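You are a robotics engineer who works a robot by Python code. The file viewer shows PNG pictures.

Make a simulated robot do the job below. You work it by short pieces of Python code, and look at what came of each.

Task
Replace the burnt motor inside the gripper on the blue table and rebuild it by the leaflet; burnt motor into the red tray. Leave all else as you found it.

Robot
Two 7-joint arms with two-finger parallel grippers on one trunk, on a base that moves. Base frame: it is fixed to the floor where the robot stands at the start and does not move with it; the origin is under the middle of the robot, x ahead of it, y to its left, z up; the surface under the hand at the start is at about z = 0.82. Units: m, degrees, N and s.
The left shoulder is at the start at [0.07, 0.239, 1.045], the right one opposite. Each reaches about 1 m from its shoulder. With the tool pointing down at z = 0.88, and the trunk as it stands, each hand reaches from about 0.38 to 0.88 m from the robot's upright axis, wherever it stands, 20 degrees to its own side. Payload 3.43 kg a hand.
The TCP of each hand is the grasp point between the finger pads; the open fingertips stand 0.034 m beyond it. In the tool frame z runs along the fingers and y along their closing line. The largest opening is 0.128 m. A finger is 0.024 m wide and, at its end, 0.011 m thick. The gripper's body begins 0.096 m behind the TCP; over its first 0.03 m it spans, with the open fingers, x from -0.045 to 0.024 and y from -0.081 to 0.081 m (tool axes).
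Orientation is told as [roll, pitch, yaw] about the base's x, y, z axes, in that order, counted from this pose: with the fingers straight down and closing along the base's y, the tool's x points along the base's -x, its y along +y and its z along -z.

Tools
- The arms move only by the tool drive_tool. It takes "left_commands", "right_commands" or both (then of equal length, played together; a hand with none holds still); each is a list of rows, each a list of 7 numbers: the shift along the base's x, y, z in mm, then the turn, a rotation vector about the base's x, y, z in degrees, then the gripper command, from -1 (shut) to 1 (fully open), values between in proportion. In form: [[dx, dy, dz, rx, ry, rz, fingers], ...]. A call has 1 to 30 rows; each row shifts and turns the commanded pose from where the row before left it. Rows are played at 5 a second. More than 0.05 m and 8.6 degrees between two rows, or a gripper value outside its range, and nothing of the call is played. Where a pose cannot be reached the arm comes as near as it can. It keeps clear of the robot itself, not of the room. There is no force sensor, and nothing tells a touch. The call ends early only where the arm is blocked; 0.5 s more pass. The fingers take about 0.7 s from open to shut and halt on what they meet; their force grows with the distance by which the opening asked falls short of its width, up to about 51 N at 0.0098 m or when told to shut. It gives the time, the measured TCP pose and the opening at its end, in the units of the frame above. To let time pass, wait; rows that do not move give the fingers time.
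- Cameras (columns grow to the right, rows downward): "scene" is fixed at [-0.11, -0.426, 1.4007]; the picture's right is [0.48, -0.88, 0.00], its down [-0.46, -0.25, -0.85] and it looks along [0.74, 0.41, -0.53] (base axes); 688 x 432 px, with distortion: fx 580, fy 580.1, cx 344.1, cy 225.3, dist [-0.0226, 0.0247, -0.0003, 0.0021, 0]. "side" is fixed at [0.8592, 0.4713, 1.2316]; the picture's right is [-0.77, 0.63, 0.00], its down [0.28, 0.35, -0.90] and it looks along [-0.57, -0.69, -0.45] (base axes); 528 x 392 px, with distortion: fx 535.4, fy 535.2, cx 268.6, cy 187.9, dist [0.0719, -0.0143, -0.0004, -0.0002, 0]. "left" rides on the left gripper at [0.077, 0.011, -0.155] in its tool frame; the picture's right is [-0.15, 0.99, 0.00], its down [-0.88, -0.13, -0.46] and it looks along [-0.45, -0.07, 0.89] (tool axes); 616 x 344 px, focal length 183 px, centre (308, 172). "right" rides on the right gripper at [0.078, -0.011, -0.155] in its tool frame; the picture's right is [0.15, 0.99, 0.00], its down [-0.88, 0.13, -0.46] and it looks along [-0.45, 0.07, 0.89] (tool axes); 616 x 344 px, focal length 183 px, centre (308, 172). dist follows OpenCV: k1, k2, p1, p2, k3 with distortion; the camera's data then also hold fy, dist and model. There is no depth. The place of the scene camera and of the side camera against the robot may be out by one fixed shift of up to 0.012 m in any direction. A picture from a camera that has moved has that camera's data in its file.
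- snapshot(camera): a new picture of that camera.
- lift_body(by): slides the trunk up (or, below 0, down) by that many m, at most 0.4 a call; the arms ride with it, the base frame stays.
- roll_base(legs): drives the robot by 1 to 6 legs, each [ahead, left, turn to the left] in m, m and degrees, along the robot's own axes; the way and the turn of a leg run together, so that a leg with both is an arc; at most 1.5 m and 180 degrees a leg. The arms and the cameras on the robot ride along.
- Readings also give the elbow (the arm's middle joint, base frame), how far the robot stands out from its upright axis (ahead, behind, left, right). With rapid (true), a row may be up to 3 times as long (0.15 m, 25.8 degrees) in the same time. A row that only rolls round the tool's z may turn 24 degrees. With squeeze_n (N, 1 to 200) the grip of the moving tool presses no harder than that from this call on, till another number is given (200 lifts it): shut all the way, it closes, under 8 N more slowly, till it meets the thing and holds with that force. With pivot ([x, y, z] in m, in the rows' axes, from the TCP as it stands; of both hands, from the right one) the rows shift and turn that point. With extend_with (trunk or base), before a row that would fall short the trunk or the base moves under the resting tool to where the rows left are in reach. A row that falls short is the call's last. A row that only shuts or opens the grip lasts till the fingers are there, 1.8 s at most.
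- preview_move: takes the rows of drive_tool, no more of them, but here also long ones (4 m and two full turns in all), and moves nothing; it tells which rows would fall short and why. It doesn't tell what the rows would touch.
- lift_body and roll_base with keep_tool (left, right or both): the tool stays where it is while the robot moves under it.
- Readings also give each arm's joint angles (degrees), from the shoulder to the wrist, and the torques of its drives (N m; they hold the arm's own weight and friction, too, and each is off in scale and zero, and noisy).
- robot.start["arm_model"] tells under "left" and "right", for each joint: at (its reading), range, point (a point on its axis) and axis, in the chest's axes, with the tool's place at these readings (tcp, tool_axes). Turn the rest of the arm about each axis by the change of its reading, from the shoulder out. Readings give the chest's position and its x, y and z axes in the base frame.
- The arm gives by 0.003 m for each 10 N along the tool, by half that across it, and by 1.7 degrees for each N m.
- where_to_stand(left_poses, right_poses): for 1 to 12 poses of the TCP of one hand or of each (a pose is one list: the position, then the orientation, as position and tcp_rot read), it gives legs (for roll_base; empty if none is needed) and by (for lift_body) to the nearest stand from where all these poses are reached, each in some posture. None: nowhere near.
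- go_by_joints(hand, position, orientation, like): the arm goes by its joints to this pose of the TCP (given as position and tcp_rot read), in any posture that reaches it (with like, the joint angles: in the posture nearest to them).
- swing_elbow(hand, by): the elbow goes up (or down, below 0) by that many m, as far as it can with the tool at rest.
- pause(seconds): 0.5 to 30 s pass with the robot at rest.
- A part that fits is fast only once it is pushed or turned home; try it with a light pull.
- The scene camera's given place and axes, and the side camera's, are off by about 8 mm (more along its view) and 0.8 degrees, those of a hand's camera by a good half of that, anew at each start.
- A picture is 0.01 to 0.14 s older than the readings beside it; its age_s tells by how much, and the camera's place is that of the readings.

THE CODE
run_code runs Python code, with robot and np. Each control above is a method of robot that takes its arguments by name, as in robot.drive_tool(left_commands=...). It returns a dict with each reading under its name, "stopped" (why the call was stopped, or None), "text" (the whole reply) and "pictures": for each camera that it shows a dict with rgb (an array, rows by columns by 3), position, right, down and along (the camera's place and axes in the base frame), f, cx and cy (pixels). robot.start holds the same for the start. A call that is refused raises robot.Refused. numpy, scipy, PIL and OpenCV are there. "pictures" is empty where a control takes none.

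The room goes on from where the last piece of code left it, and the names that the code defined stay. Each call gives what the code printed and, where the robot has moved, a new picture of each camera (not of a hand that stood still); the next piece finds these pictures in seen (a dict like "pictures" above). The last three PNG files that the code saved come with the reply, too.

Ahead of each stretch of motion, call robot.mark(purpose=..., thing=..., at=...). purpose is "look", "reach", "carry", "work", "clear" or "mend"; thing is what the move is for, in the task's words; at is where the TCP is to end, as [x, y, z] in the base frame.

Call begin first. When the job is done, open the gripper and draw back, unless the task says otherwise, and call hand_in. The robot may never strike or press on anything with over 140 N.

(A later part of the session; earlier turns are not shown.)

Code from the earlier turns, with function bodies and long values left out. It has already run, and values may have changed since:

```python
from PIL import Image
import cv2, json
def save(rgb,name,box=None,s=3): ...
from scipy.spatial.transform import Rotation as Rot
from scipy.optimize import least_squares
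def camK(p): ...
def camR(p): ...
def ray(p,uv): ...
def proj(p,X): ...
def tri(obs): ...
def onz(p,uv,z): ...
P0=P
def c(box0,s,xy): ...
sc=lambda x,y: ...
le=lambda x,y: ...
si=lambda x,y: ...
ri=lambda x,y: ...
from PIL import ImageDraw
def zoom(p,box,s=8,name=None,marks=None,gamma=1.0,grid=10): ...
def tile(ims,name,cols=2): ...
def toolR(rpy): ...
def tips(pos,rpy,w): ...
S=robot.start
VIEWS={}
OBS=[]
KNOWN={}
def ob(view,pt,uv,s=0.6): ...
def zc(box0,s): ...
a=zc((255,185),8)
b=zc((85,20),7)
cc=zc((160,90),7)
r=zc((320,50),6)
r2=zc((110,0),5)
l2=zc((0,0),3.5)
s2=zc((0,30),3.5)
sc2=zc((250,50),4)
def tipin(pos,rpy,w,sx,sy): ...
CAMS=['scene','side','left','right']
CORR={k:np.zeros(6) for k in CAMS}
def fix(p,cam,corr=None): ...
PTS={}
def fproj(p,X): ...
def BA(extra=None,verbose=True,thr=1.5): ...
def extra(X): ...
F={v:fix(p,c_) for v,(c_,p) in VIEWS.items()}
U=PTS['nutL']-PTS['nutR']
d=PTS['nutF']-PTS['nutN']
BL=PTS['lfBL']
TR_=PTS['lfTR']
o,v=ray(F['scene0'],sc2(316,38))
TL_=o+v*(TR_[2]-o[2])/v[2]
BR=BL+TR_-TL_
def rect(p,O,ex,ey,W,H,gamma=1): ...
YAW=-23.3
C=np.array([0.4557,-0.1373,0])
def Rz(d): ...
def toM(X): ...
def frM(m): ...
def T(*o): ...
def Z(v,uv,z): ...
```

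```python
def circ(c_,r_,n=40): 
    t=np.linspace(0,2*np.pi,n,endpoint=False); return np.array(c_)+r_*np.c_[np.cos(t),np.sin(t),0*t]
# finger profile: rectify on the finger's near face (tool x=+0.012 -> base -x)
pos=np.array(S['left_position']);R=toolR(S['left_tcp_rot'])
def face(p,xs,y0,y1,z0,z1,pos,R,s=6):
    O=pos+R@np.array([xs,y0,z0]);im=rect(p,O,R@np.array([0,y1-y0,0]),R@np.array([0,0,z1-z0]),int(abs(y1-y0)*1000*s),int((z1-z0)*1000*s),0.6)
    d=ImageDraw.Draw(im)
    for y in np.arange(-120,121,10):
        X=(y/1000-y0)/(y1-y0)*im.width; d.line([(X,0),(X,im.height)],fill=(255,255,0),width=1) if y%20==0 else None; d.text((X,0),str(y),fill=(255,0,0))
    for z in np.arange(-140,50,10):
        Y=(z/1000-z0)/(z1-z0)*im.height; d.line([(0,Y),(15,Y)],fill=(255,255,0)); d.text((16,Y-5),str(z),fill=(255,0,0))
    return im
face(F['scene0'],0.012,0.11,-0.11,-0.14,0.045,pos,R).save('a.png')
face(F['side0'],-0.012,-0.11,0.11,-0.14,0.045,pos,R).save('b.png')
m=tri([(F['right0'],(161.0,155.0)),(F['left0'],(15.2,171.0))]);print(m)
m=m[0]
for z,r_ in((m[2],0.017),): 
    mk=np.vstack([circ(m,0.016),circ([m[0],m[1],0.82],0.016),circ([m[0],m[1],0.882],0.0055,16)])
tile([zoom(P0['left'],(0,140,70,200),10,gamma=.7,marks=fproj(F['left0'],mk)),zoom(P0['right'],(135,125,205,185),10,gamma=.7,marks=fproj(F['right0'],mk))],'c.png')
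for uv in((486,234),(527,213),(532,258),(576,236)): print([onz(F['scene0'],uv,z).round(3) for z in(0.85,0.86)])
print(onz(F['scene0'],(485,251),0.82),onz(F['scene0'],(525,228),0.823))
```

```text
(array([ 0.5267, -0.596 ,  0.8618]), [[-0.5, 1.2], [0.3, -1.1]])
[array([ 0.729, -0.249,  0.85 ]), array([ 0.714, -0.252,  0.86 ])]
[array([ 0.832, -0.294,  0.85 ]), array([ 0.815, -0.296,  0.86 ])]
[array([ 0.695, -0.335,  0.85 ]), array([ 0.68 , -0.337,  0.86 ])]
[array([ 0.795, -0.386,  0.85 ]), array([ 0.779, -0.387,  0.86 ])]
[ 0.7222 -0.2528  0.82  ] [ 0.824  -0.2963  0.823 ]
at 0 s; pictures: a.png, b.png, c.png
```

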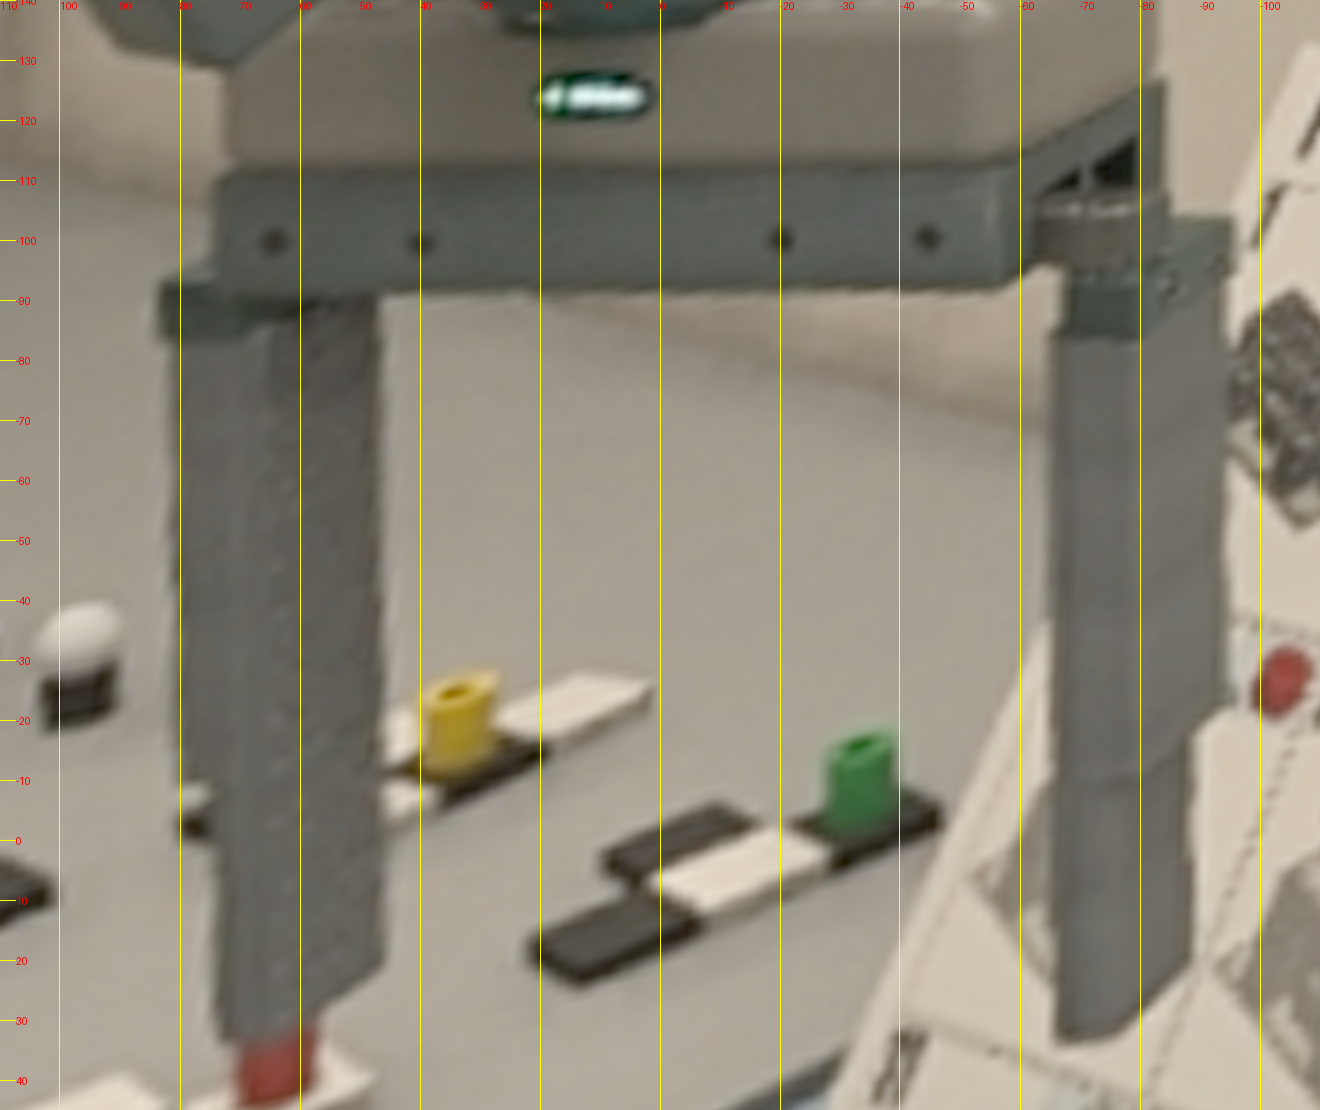

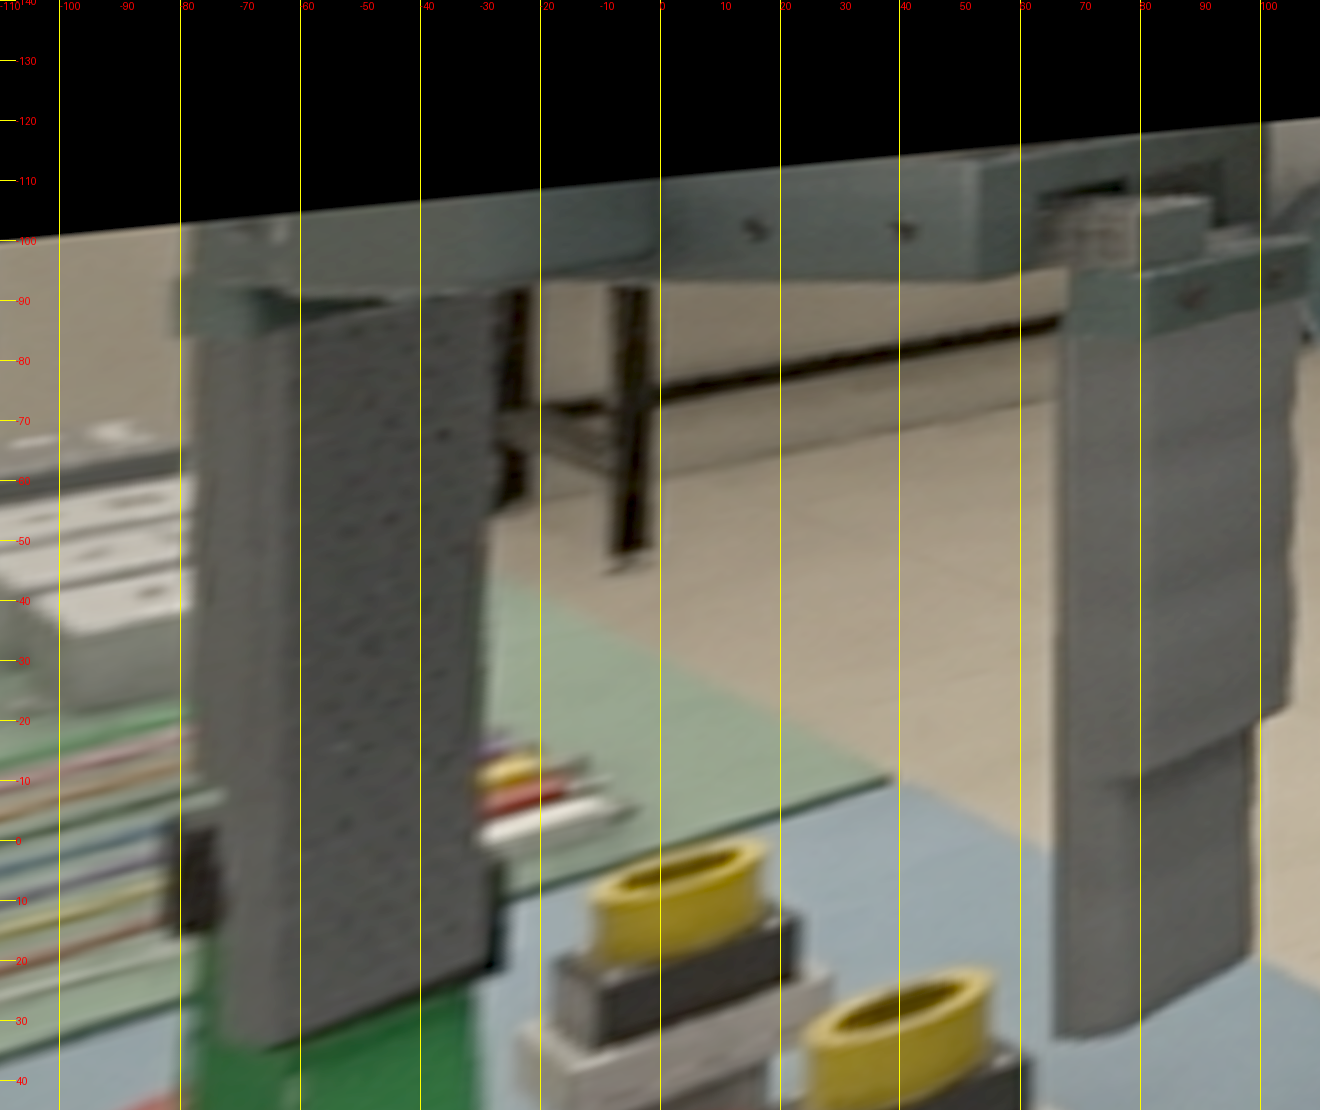

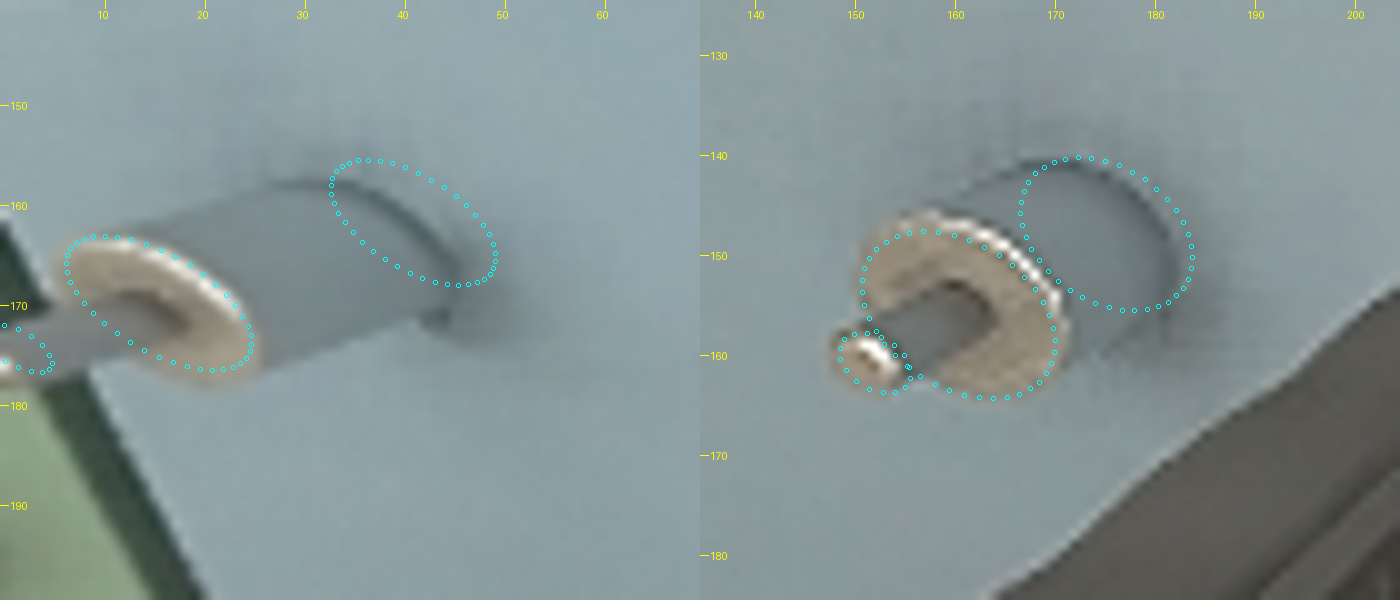

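```python
CMD={h:dict(p=np.array(S[h+'_position'],float),R=Rot.from_euler('xyz',S[h+'_tcp_rot'],degrees=True),w=0.128) for h in('left','right')}
def RR(yaw,roll=0,pitch=0): return Rot.from_euler('xyz',[roll,pitch,yaw],degrees=True)
def W(p=None,yaw=None,w=None,v=0.2,r=0.03,R=None): return dict(p=None if p is None else np.array(p,float),R=(RR(yaw) if yaw is not None else R),w=w,v=v,r=r)
def plan(h,wps,acc=0.35,nmin=1,wmax=75.):
    from scipy.spatial.transform import Slerp
    cur=CMD[h]; Ps=[cur['p'].copy()];Rs=[cur['R']];Ws=[cur['w']];Vs=[];Br=[0]
    for q in wps:
        Ps.append(Ps[-1].copy() if q['p'] is None else q['p']);Rs.append(q['R']);Ws.append(Ws[-1] if q['w'] is None else q['w']);Vs.append(q['v']);Br.append(q['r'])
    n=len(wps);L=[max(np.linalg.norm(Ps[i+1]-Ps[i]),1e-6) for i in range(n)];cum=np.r_[0,np.cumsum(L)]
    if Rs[-1] is None: Rs[-1]=[x for x in Rs if x is not None][-1]
    ks=[i for i in range(n+1) if Rs[i] is not None]
    s=np.unique(np.r_[np.linspace(0,cum[-1],600),cum]); s=s[np.r_[True,np.diff(s)>1e-9]]
    X=np.c_[[np.interp(s,cum,[p[k] for p in Ps]) for k in range(3)]].T
    for i in range(1,n):
        r_=min(Br[i],L[i-1]*(0.5 if i>1 else 0.9),L[i]*(0.5 if i<n-1 else 0.9))
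        if r_>1e-4:
            m=(s>cum[i]-r_)&(s<cum[i]+r_);t=((s[m]-cum[i]+r_)/(2*r_))[:,None]
            A=Ps[i]+(Ps[i-1]-Ps[i])/L[i-1]*r_;B=Ps[i]+(Ps[i+1]-Ps[i])/L[i]*r_
            X[m]=(1-t)**2*A+2*t*(1-t)*Ps[i]+t*t*B
    sl=Slerp(cum[ks],Rot.concatenate([Rs[i] for i in ks]))
    seg=np.clip(np.searchsorted(cum,s,side='left')-1,0,n-1);v=np.array(Vs)[seg].astype(float)
    for i0,i1 in zip(ks[:-1],ks[1:]):
        ang=np.degrees((Rs[i1]*Rs[i0].inv()).magnitude())
        if ang>0.5: m=(s>=cum[i0])&(s<=cum[i1]); v[m]=np.minimum(v[m],(cum[i1]-cum[i0])/ang*41.)
    v[0]=v[-1]=0.0;ds=np.diff(s)
    for i in range(1,len(s)): v[i]=min(v[i],np.sqrt(v[i-1]**2+2*acc*ds[i-1]))
    for i in range(len(s)-2,-1,-1): v[i]=min(v[i],np.sqrt(v[i+1]**2+2*acc*ds[i]))
    t=np.r_[0,np.cumsum(2*ds/np.maximum(v[:-1]+v[1:],1e-9))]
    N=max(int(np.ceil(t[-1]/0.2)),nmin); sk=np.clip(np.interp(np.arange(1,N+1)/N*t[-1],t,s),0,cum[-1])
    return [dict(p=np.array([np.interp(x,s,X[:,k]) for k in range(3)]),R=sl(x),w=float(np.interp(x,cum,Ws))) for x in sk]
def rows(h,tr):
    out=[];c_=CMD[h]
    for q in tr:
        out.append([*((q['p']-c_['p'])*1000).tolist(),*(q['R']*c_['R'].inv()).as_rotvec(degrees=True).tolist(),float(np.clip(q['w']/0.064-1,-1,1))]);c_=q
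    return out
def hold(h,n,w=None,base=None):
    q=dict(base or CMD[h]); 
    if w is not None: q['w']=w
    return [dict(q) for _ in range(n)]
LOG=[]
def rep(o,h='right'):
    p=np.array(o[h+'_position']);print(f"t={o['clock']} stop={o['stopped']} pos={p} M={(toM(p)*1000).round(1)} err={((p-CMD[h]['p'])*1000).round(1)} rot={o[h+'_tcp_rot']} w={o[h+'_gripper_width']}\n   q={o[h+'_joint angles']} tau={o[h+'_joint torques']}")
def run(right=None,left=None,preview=False,**kw):
    global LAST
    n=max(len(right or []),len(left or []));T_={}
    for h,tr in(('right',right),('left',left)):
        if tr: T_[h]=tr+[tr[-1]]*(n-len(tr))
    if preview: return robot.preview_move(**{h+'_commands':rows(h,tr[:30]) for h,tr in T_.items()})['text']
    for i in range(0,n,30):
        o=robot.drive_tool(**{h+'_commands':rows(h,tr[i:i+30]) for h,tr in T_.items()},**kw)
        for h,tr in T_.items(): CMD[h]=dict(tr[i:i+30][-1])
        LAST=o;LOG.append({k:v for k,v in o.items() if k!='pictures'})
        if o['stopped']: print('STOPPED',o['text']);break
    for h in T_: rep(o,h)
    return o
TIP=0.034
def M(a_,b_,ztip): return frM([a_/1000,b_/1000,ztip/1000+TIP])
trR=plan('right',[W(M(-50,-130,1025),r=0.04),W(M(-42,0,1020),yaw=YAW,w=0.044,r=0.04),W(M(-42,0,962),yaw=YAW,v=0.12)])
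trL=plan('left',[W([0.47,0.15,1.07])])
print(len(trR),len(trL)); print(run(trR,trL,preview=True))
for q in trR: print((toM(q['p'])*1000-[0,0,34]).round(0),q['R'].as_euler('xyz',degrees=True).round(1),round(q['w'],3))
```

```text
12 6
every row is in reach
[  63. -196.  983.] [ 0.1 -0.1 -0.5] 0.128
[  46. -186.  989.] [ 0.1 -0.1 -2.2] 0.128
[  18. -170. 1000.] [ 0.1 -0.1 -5.1] 0.128
[ -14. -151. 1012.] [ 0.1 -0.1 -8.4] 0.128
[ -39. -128. 1021.] [  0.1  -0.  -11.8] 0.128
[ -48.  -95. 1024.] [  0.   -0.  -15.1] 0.106
[ -45.  -56. 1022.] [  0.   -0.  -18.5] 0.08
[ -43.  -22. 1018.] [  0.   -0.  -21.7] 0.056
[ -42.   -6. 1006.] [  0.    0.  -23.3] 0.044
[-42.  -0. 988.] [  0.    0.  -23.3] 0.044
[-42.   0. 969.] [  0.    0.  -23.3] 0.044
[-42.   0. 962.] [  0.    0.  -23.3] 0.044
at 0 s; pictures: scene, side
```

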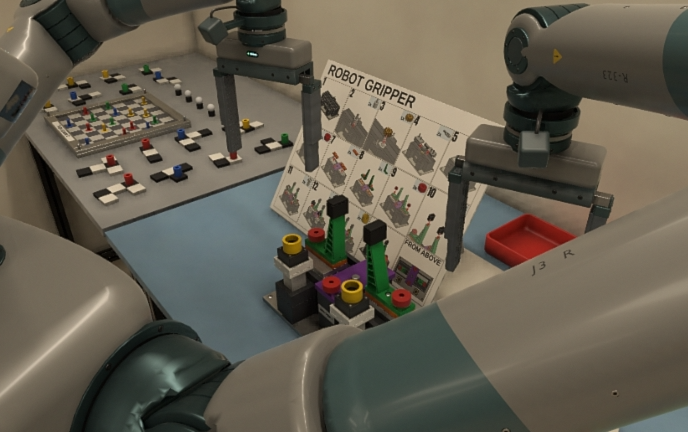

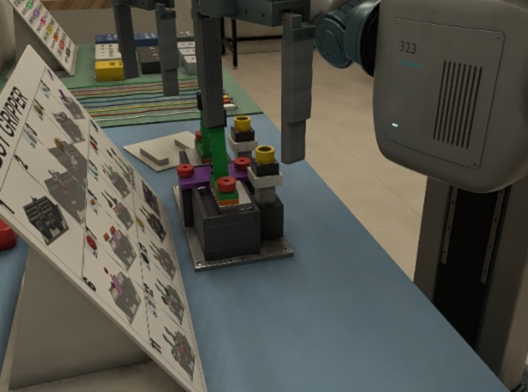

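```python
robot.mark(purpose='reach',thing='near red cap on the purple bridge',at=M(-42,0,904).tolist())
trR=plan('right',[W(M(-50,-130,1025),w=0.07,r=0.04),W(M(-42,0,1020),yaw=YAW,w=0.040,r=0.04),W(M(-42,0,926),yaw=YAW,v=0.12)])
o=run(trR,trL)
print(o['text'])
```

```text
t=4.2 stop=None pos=[ 0.4149 -0.12    0.9624] M=[-44.3  -0.2 962.4] err=[-2.2  0.7  2.4] rot=[0.0, 0.1, -23.3] w=0.04
   q=[-52.0, 146.7, 73.6, 129.6, -61.8, 75.6, -68.5] tau=[21.4, 2.83, 8.08, -3.86, 0.12, 0.05, -0.2]
t=4.2 stop=None pos=[0.4693 0.1512 1.0694] M=[-101.6  270.4 1069.4] err=[-0.7  1.2 -0.6] rot=[0.1, 0.2, 0.2] w=0.128
   q=[117.2, 36.5, -81.4, 113.3, -59.5, 102.9, -97.9] tau=[20.12, -2.29, 8.48, -4.14, 0.11, 0.17, 0.01]
clock: 4.2
left_position: [0.4693, 0.1512, 1.0694]
left_tcp_rot: [0.1, 0.2, 0.2]
left_gripper_width: 0.128
left_joint angles: [117.2, 36.5, -81.4, 113.3, -59.5, 102.9, -97.9]
left_joint torques: [20.12, -2.29, 8.48, -4.14, 0.11, 0.17, 0.01]
left_elbow: [0.3905, 0.4673, 1.2178]
right_position: [0.4149, -0.12, 0.9624]
right_tcp_rot: [0.0, 0.1, -23.3]
right_gripper_width: 0.04
right_joint angles: [-52.0, 146.7, 73.6, 129.6, -61.8, 75.6, -68.5]
right_joint torques: [21.4, 2.83, 8.08, -3.86, 0.12, 0.05, -0.2]
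right_elbow: [0.3729, -0.4486, 1.2689]
left joints allow a turn about the tool's z of: [80.0, -310.0]
right joints allow a turn about the tool's z of: [240.0, -110.0]
trunk travel left (down, up): [-0.525, 0.415]
robot x, y, heading: [-0.0015, -0.0032, 0.1]
stands out: [0.513, 0.299, 0.541, 0.524]
chest position: [0.0038, 0.0009, 1.0449]
chest axes: [[1.0, 0.0, -0.0036], [0.0, 1.0, -0.0001], [0.0036, 0.0001, 1.0]]
at 4 s; pictures: scene, right, left, side
```

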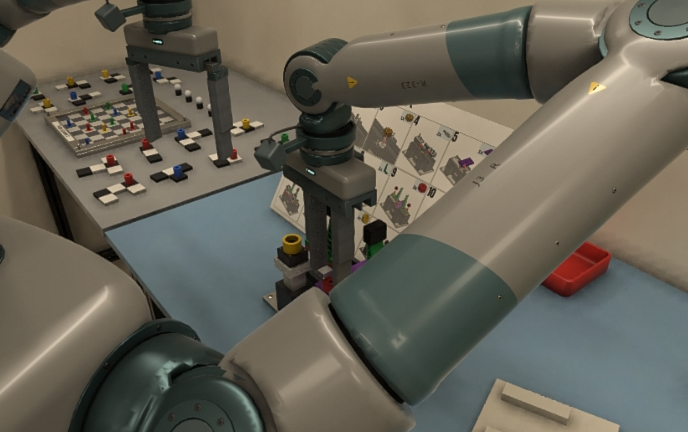

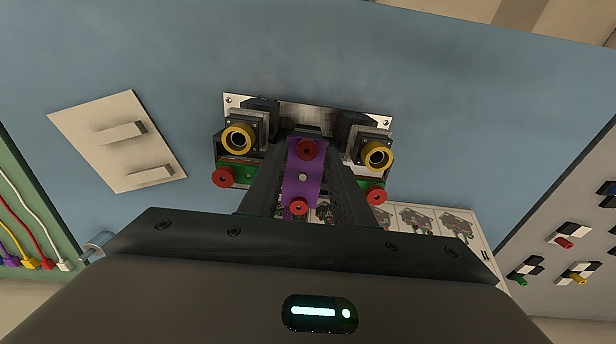

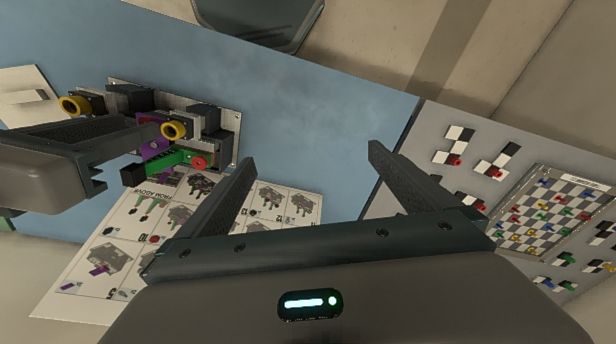

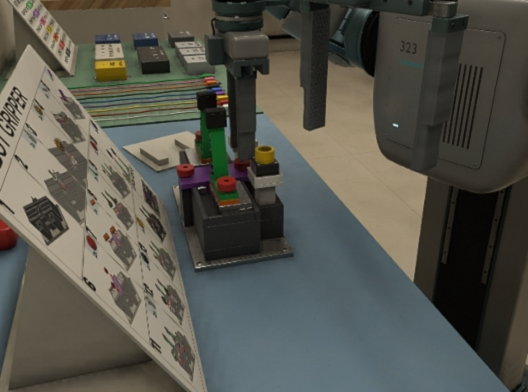

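```python
def addview(cam,name,p=None):
    p=p or seen[cam]; VIEWS[name]=(cam,p); F[name]=fix(p,cam); return F[name]
def refix():
    for v,(c_,p) in VIEWS.items(): F[v]=fix(p,c_)
addview('right','r1');addview('left','l1');addview('scene','sc1');addview('side','si1')
allp=np.array(list(PTS.values()))
zoom(seen['right'],(205,80,405,225),7,'a.png',gamma=.7,marks=fproj(F['r1'],allp))
zoom(seen['right'],(35,80,200,280),6,'b.png',gamma=.7,marks=fproj(F['r1'],allp))
zoom(seen['left'],(0,55,250,200),6,'c.png',gamma=.7,marks=fproj(F['l1'],allp))
print({k:v for k,v in seen['right'].items() if k!='rgb'}); print(o['pictures'].keys())
```

```text
{'position': array([ 0.3407, -0.0995,  1.1182]), 'right': array([ 0.26  ,  0.9656, -0.0014]), 'down': array([ 0.8598, -0.2307,  0.4555]), 'along': array([ 0.4395, -0.1197, -0.8902]), 'f': 182.8, 'cx': 308.0, 'cy': 172.0, 'age_s': 0.131}
dict_keys([])
at 4 s; pictures: a.png, b.png, c.png
```

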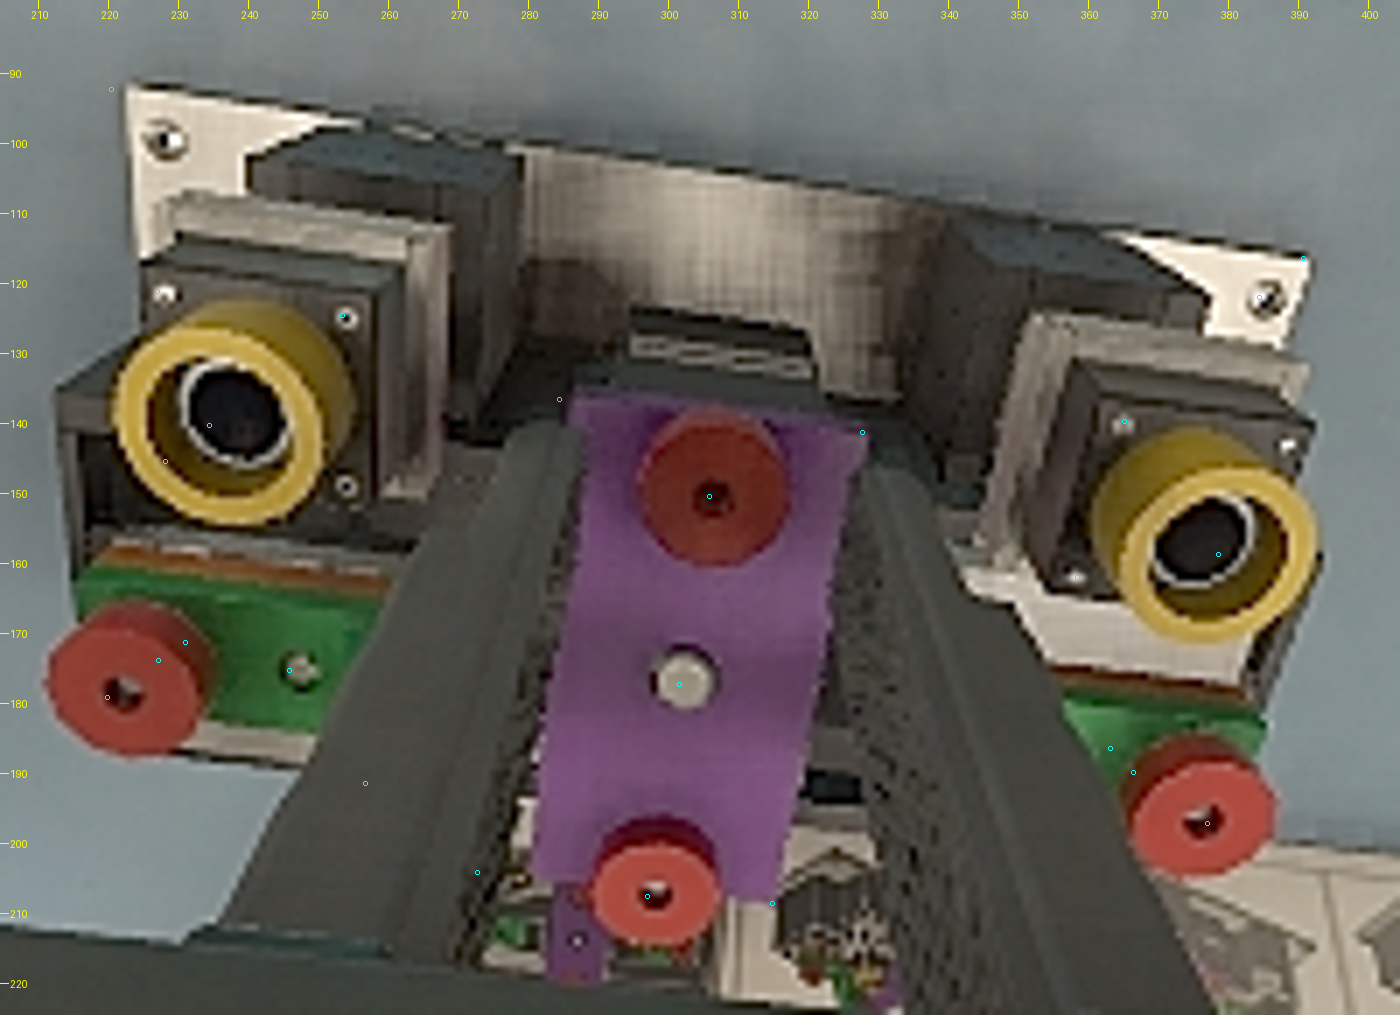

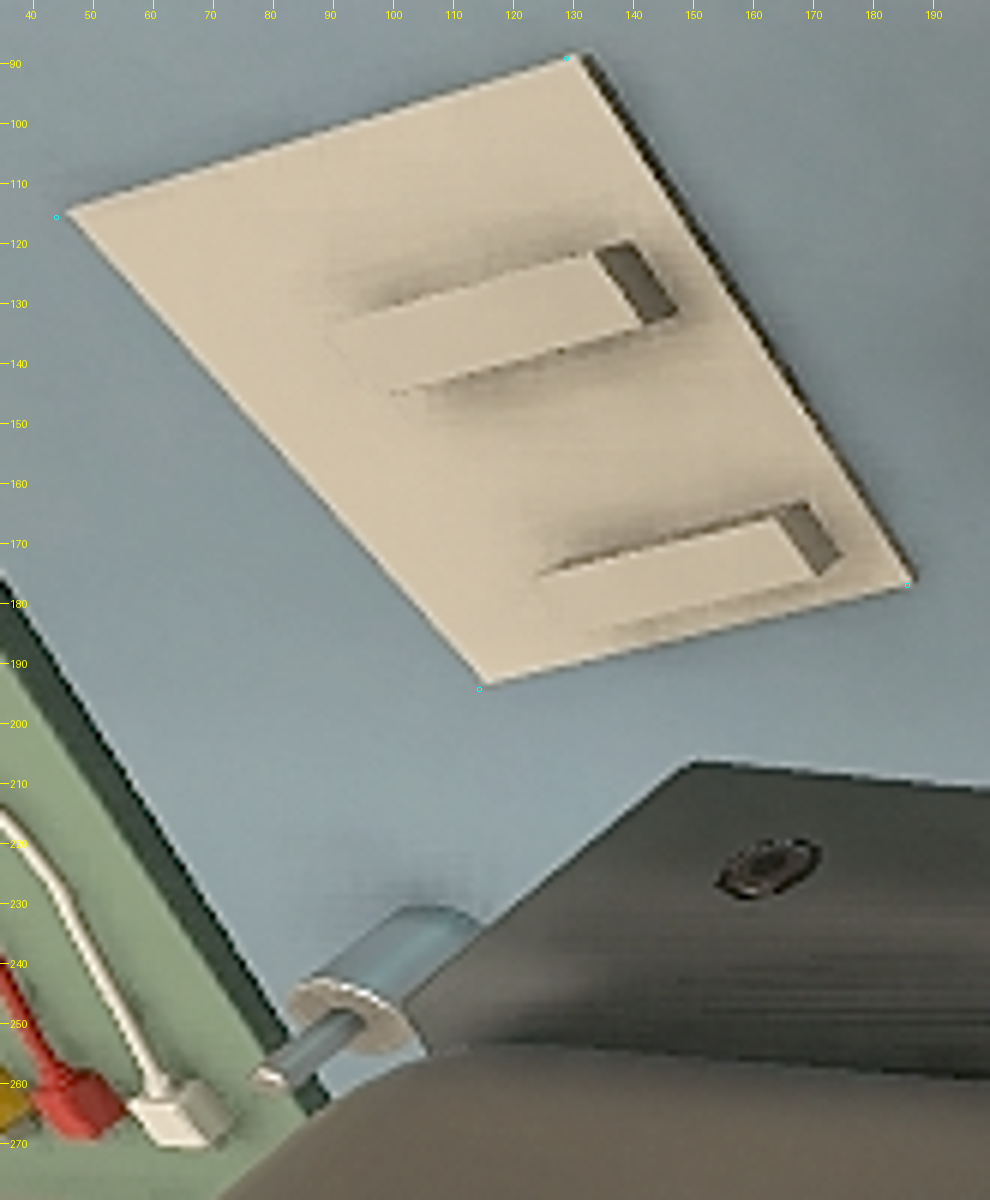

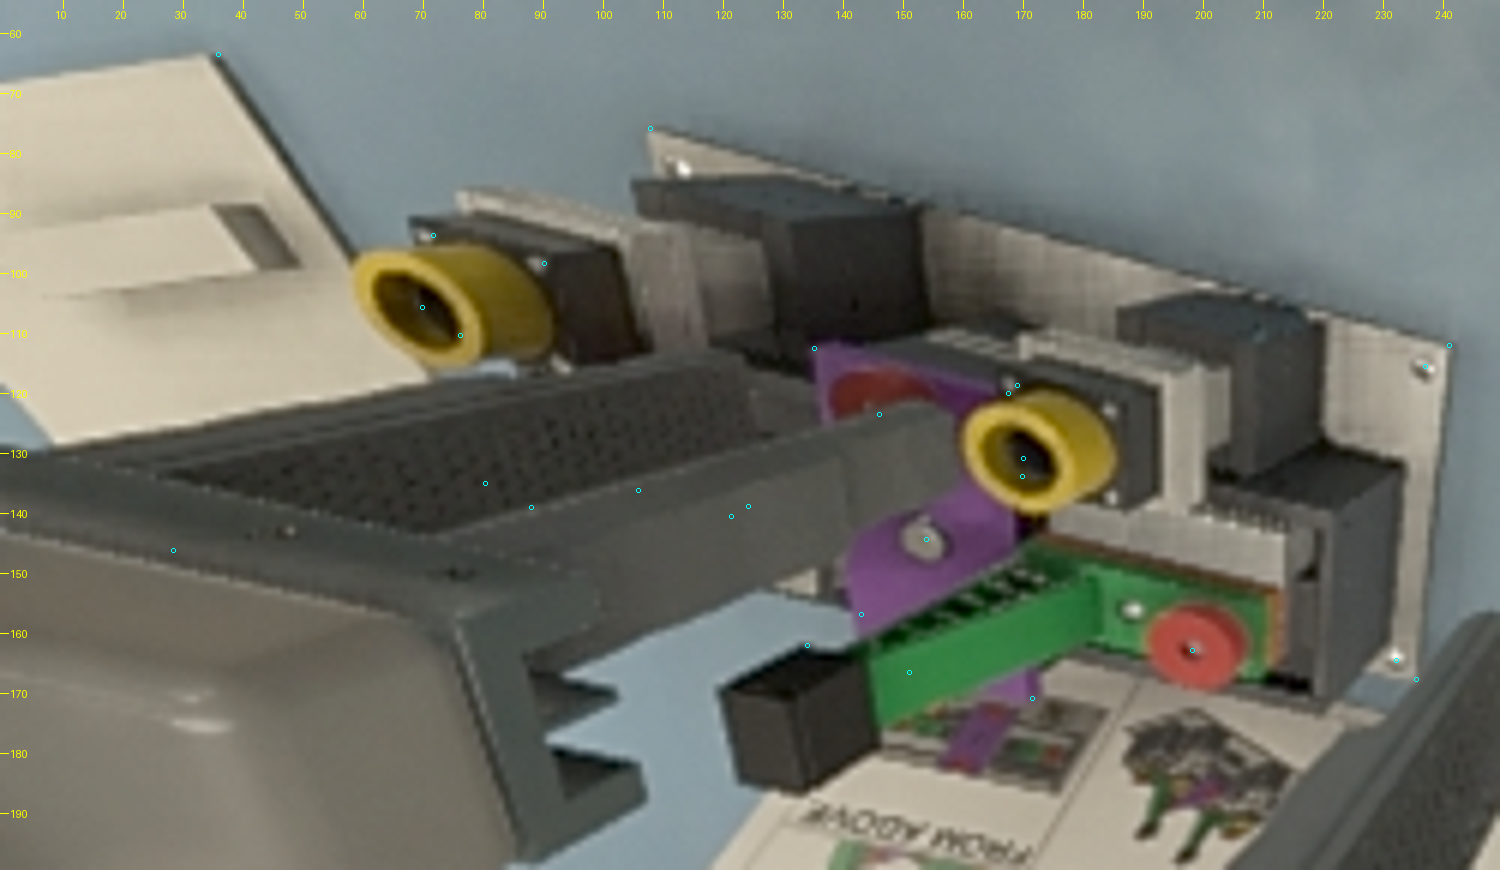

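```python
a=zc((205,80),7)
for n,xy in dict(nutN=(713,497),nutF=(655,896),nutL=(1203,823),nutR=(122,694),yelL=(1216,553),yelR=(218,427),shaft=(684,682),plNL=(1310,260),plNR=(125,84),scNL=(1266,297),scNR=(166,140),brNL=(868,432),brNR=(568,400),brFL=(778,903),pinR=(299,670),
   cR1=(164,294),cR3=(346,318),cR4=(346,485),cL1=(1123,424),cL4=(1288,445),cL2=(1076,577)).items(): ob('r1',n,a(*xy),0.4)
a=zc((35,80),6)
for n,xy in dict(matNL=(579,54),matNR=(64,212),matFR=(487,686),matFL=(909,584),newtop=(269,1078),newbody=(354,1017),r1b=(593,252),r1c=(646,326),r2b=(776,516),r2c=(820,576)).items(): ob('r1',n,a(*xy),0.5)
for n,xy in dict(r1b=(972,262),r1c=(966,336),r2b=(939,521),r2c=(934,581)).items(): ob('right0',n,r2(*xy))
ob('right0','newbody',(160.6,155.0));ob('left0','newbody',(15.2,171.0))
a=zc((0,55),6)
for n,xy in dict(nutL=(1192,648),yelL=(1019,456),yelR=(418,309),shaft=(925,541),plNL=(1447,345),plNR=(647,127),scNL=(1423,367),scFL=(1394,659),pinL=(1132,609),cR1=(424,237),cR3=(538,265),cL1=(1009,384),cL4=(1110,410),cL3=(1111,497),brNR=(812,343),matNL=(208,54)).items(): ob('l1',n,a(*xy),0.6)
OBS[:]=[o for o in OBS if o[1]!='brFR' and not(o[1]=='brNR' and o[0]=='right0')]
s=BA(extra,thr=1.2);refix()
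for n in PTS: print(n,PTS[n],(toM(PTS[n])*1000).round(1))
AM=S['arm_model']['right']
def fk(q,o):
    Rc=np.array(o['chest axes']).T;pc=np.array(o['chest position'])
    Racc=np.eye(3);t=np.zeros(3);ax=[];pt=[]
    for i in range(7):
        a_=Racc@np.array(AM['axis'][i]);p_=Racc@np.array(AM['point'][i])+t;ax.append(Rc@a_);pt.append(Rc@p_+pc)
        Ri=Rot.from_rotvec(a_/np.linalg.norm(a_)*np.radians(q[i]-AM['at'][i])).as_matrix()
        Racc=Ri@Racc;t=Ri@(t-p_)+p_
    tcp=Rc@(Racc@np.array(AM['tcp'])+t)+pc;Rt=Rc@Racc@np.array(AM['tool_axes']).T
    J=np.array([np.r_[np.cross(a_,tcp-p_),a_] for a_,p_ in zip(ax,pt)]).T
    return tcp,Rt,J,pt
tcp,Rt,J,pt=fk(o['right_joint angles'],o);print(tcp,o['right_position']);print(J)
print(np.linalg.svd(J)[2][-1])
```

```text
scene [ 6.4  8.4 -8.8] [ 0.51  0.14 -0.46]
side [12.2 -4.9  8.7] [ 0.15  0.31 -0.38]
left [-3.8 -2.4 -1.6] [ 0.32 -0.51  0.33]
right [0.6 0.3 5.9] [ 0.64 -0.42 -0.53]
rms 0.36017758280667966
  big ('left0', 'matFR', array([-3.4,  0.8]))
  big ('left0', 'newbody', array([ 1.6, -0.6]))
brFL [ 0.5143 -0.1328  0.8993] [ 52.1  27.3 899.3]
brFR [ 0.4822 -0.186   0.9092] [ 43.6 -34.3 909.2]
brNL [ 0.4186 -0.0925  0.8993] [-51.8  26.5 899.3]
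brNR [ 0.3987 -0.1406  0.8994] [-51.  -25.5 899.4]
cL1 [ 0.4129 -0.0588  0.9393] [-70.3  55.1 939.3]
cL2 [ 0.435  -0.0686  0.9393] [-46.2  54.9 939.3]
cR1 [ 0.3607 -0.1804  0.9392] [-70.2 -77.2 939.2]
cR2 [ 0.3823 -0.1904  0.9393] [-46.4 -77.8 939.3]
cR3 [ 0.3703 -0.1581  0.9393] [-70.2 -52.9 939.3]
lfBL [0.6614 0.1584 0.8273] [ 72.  352.9 827.3]
lfBR [ 0.4933 -0.231   0.8431] [ 71.6 -71.2 843.1]
lfTR [ 0.6339 -0.2807  1.0842] [ 220.4  -61.2 1084.2]
matFL [ 0.4417 -0.3521  0.8223] [  72.1 -202.8  822.3]
matFR [ 0.4387 -0.501   0.822 ] [ 128.3 -340.8  822. ]
matNL [ 0.2931 -0.3477  0.822 ] [ -66.1 -257.5  822. ]
matNR [ 0.2894 -0.4976  0.8221] [ -10.2 -396.7  822.1]
nutF [ 0.4946 -0.1535  0.9136] [ 42.1   0.5 913.6]
nutL [ 0.4933 -0.0517  0.9293] [  0.6  93.5 929.3]
nutN [ 0.4176 -0.1201  0.9135] [-41.8   0.8 913.5]
nutR [ 0.419  -0.222   0.9292] [ -0.2 -92.3 929.2]
pinR [ 0.429  -0.1992  0.9142] [ -0.  -67.4 914.2]
plFL [ 0.5555 -0.0407  0.8256] [ 53.5 128.2 825.6]
plFR [ 0.4547 -0.2749  0.8257] [  53.6 -126.8  825.7]
plNL [0.4315 0.012  0.8258] [-81.3 127.5 825.8]
plNR [ 0.3313 -0.2218  0.8256] [ -80.8 -126.8  825.6]
scFL [ 0.5457 -0.0458  0.826 ] [ 46.5 119.6 826. ]
scFR [ 0.4519 -0.266   0.826 ] [  47.4 -119.7  826. ]
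scNL [0.4372 0.0018 0.8262] [-72.  120.4 826.2]
shaft [ 0.4566 -0.1366  0.9015] [  0.6   1.  901.5]
yelL [ 0.4279 -0.0529  0.9559] [-58.9  66.5 955.9]
yelR [ 0.3762 -0.1738  0.9557] [-58.6 -65.  955.7]
cL3 [ 0.4442 -0.0458  0.9408] [-46.8  79.5 940.8]
cL4 [ 0.4222 -0.0368  0.94  ] [-70.5  79.1 940. ]
cR4 [ 0.3923 -0.1677  0.939 ] [-46.2 -53.  939. ]
newbody [ 0.5309 -0.6046  0.8519] [ 253.9 -399.4  851.9]
newtop [ 0.5294 -0.6042  0.8762] [ 252.3 -399.7  876.2]
pinL [ 0.4836 -0.0751  0.9128] [  1.   68.2 912.8]
r1b [ 0.3334 -0.3649  0.8338] [ -22.3 -257.4  833.8]
r1c [ 0.353  -0.3642  0.8345] [  -4.6 -249.   834.5]
r2b [ 0.409  -0.3663  0.8338] [  47.7 -228.8  833.8]
r2c [ 0.429  -0.3657  0.8341] [  65.8 -220.3  834.1]
scNR [ 0.343 -0.218  0.826] [ -71.6 -118.7  826. ]
[ 0.4127 -0.1181  0.9642] [0.4149, -0.12, 0.9624]
[[ 0.0813 -0.094  -0.0168 -0.3516 -0.2284 -0.008   0.    ]
 [ 0.0004  0.2198  0.2301 -0.108   0.0077 -0.2359  0.    ]
 [ 0.3425 -0.0737  0.2664 -0.1634 -0.0009  0.0005  0.    ]
 [ 0.     -0.6156  0.6588 -0.4683  0.0338 -0.9994  0.0041]
 [-1.      0.001  -0.5483  0.237   0.9674  0.0338 -0.0024]
 [ 0.0012  0.788   0.5152  0.8511 -0.2508 -0.0041 -1.    ]]
[-0.5106 -0.1257  0.6201  0.     -0.1923  0.4808  0.2661]
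at 4 s; pictures: none, as the robot has not moved
```

```python
def sync(o=None,h='right'):
    o=o or LAST; CMD[h]['p']=np.array(o[h+'_position'],float)
sync()
tr=plan('right',[W(M(-41.8,0.8,917),v=0.08,r=0.004),W(M(-41.8,0.8,903),yaw=YAW,v=0.06)],acc=0.2)
print(len(tr));o=run(tr)
```

```text
4
t=5.4 stop=None pos=[ 0.419  -0.1193  0.9375] M=[-40.8   2.  937.5] err=[1.4 0.7 0.5] rot=[-0.1, 0.1, -23.3] w=0.04
   q=[-56.8, 146.6, 74.9, 130.8, -66.2, 76.0, -65.9] tau=[21.31, 2.45, 7.82, -3.37, -0.05, -0.13, -0.2]
at 5 s; pictures: scene, right, side
```

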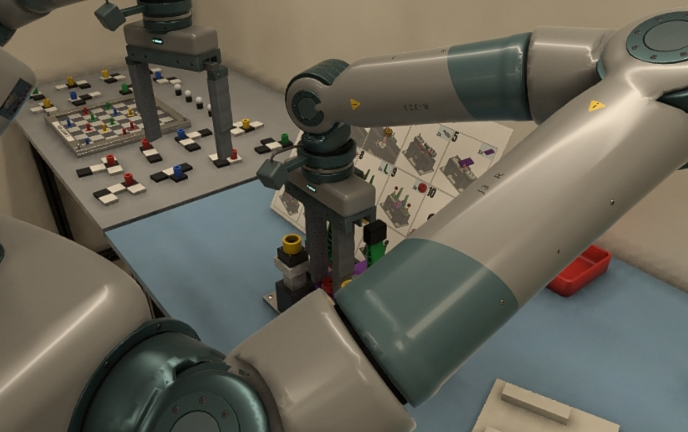

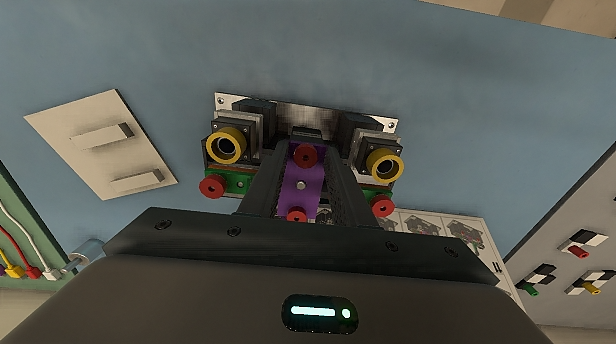

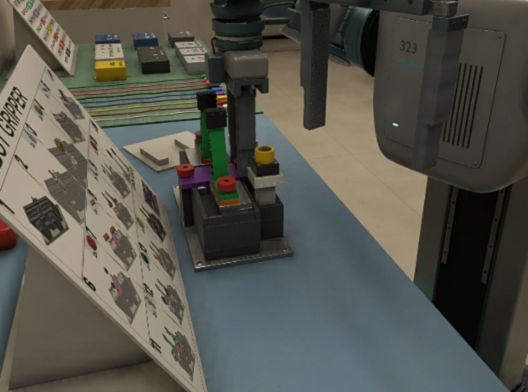

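```python
def toolpose(p):  # tool pose from the nominal camera pose
    return np.array(p['position'])-(camR(p).T@RCT)@TCT, camR(p).T@RCT
Rt0=toolR(S['right_tcp_rot']); RCT=camR(P0['right'])@Rt0; TCT=Rt0.T@(P0['right']['position']-np.array(S['right_position']))
print(RCT,TCT)
def top(p,z,cm,half=25,s=12,gamma=0.65,circles=(),yaw=None,origin=None,lines=(),grid=5):
    # rectified view from above at height z (mm); picture up = +a (far), picture left = +b
    Rm=Rz(YAW if yaw is None else yaw);O0=C if origin is None else np.array([origin[0],origin[1],0])
    hx,hy=(half,half) if np.isscalar(half) else half
    O=O0+Rm@np.array([cm[0]+hx,cm[1]+hy,z])/1000
    im=rect(p,O,Rm@np.array([0,-2*hy,0])/1000,Rm@np.array([-2*hx,0,0])/1000,int(2*hy*s),int(2*hx*s),gamma)
    d=ImageDraw.Draw(im);px=lambda a_,b_:((cm[1]+hy-b_)*s,(cm[0]+hx-a_)*s)
    for k in range(int(np.ceil((cm[1]-hy)/grid))*grid,int(cm[1]+hy)+1,grid):
        X=px(0,k)[0];d.line([(X,0),(X,8)],fill=(255,255,0));d.text((X-6,9),str(k),fill=(255,255,0))
    for k in range(int(np.ceil((cm[0]-hx)/grid))*grid,int(cm[0]+hx)+1,grid):
        Y=px(k,0)[1];d.line([(0,Y),(8,Y)],fill=(255,255,0));d.text((10,Y-5),str(k),fill=(255,255,0))
    for (a_,b_,r_) in circles:
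        for t in np.linspace(0,2*np.pi,max(12,int(r_*3)),endpoint=False):
            X,Y=px(a_+r_*np.cos(t),b_+r_*np.sin(t));d.ellipse([X-1,Y-1,X+1,Y+1],fill=(0,255,255))
        X,Y=px(a_,b_);d.line([(X-4,Y),(X+4,Y)],fill=(0,255,255));d.line([(X,Y-4),(X,Y+4)],fill=(0,255,255))
    for l in lines: d.line([px(*l[0]),px(*l[1])],fill=(0,255,255))
    return im
addview('right','r2')
tp,Rt=toolpose(seen['right']);print(tp,o['right_position'])
m=toM(tp)*1000
ims=[top(F[v],913.5,(-41.8,0.8),circles=[(-41.8,0.8,12),(-41.8,0.8,3)]) for v in('r1','r2')]
ims+=[top(F['r2'],901.5,(0,0),circles=[(0.4,0.8,5.5)]),top(F['r2'],m[2]-34,m[:2],lines=[((m[0]-11.3,m[1]+k*20),(m[0]+11.3,m[1]+k*20)) for k in(-1,1)],gamma=.45)]
tile(ims,'a.png')
zoom(seen['right'],(195,85,405,230),7,'b.png',gamma=.7,marks=fproj(F['r2'],np.array(list(PTS.values()))))
```

```text
[[ 0.1456  0.9893  0.0002]
 [-0.8809  0.1298 -0.4551]
 [-0.4503  0.0661  0.8904]] [ 0.0773 -0.0115 -0.1575]
[ 0.419  -0.1182  0.9353] [0.419, -0.1193, 0.9375]
at 5 s; pictures: a.png, b.png
```

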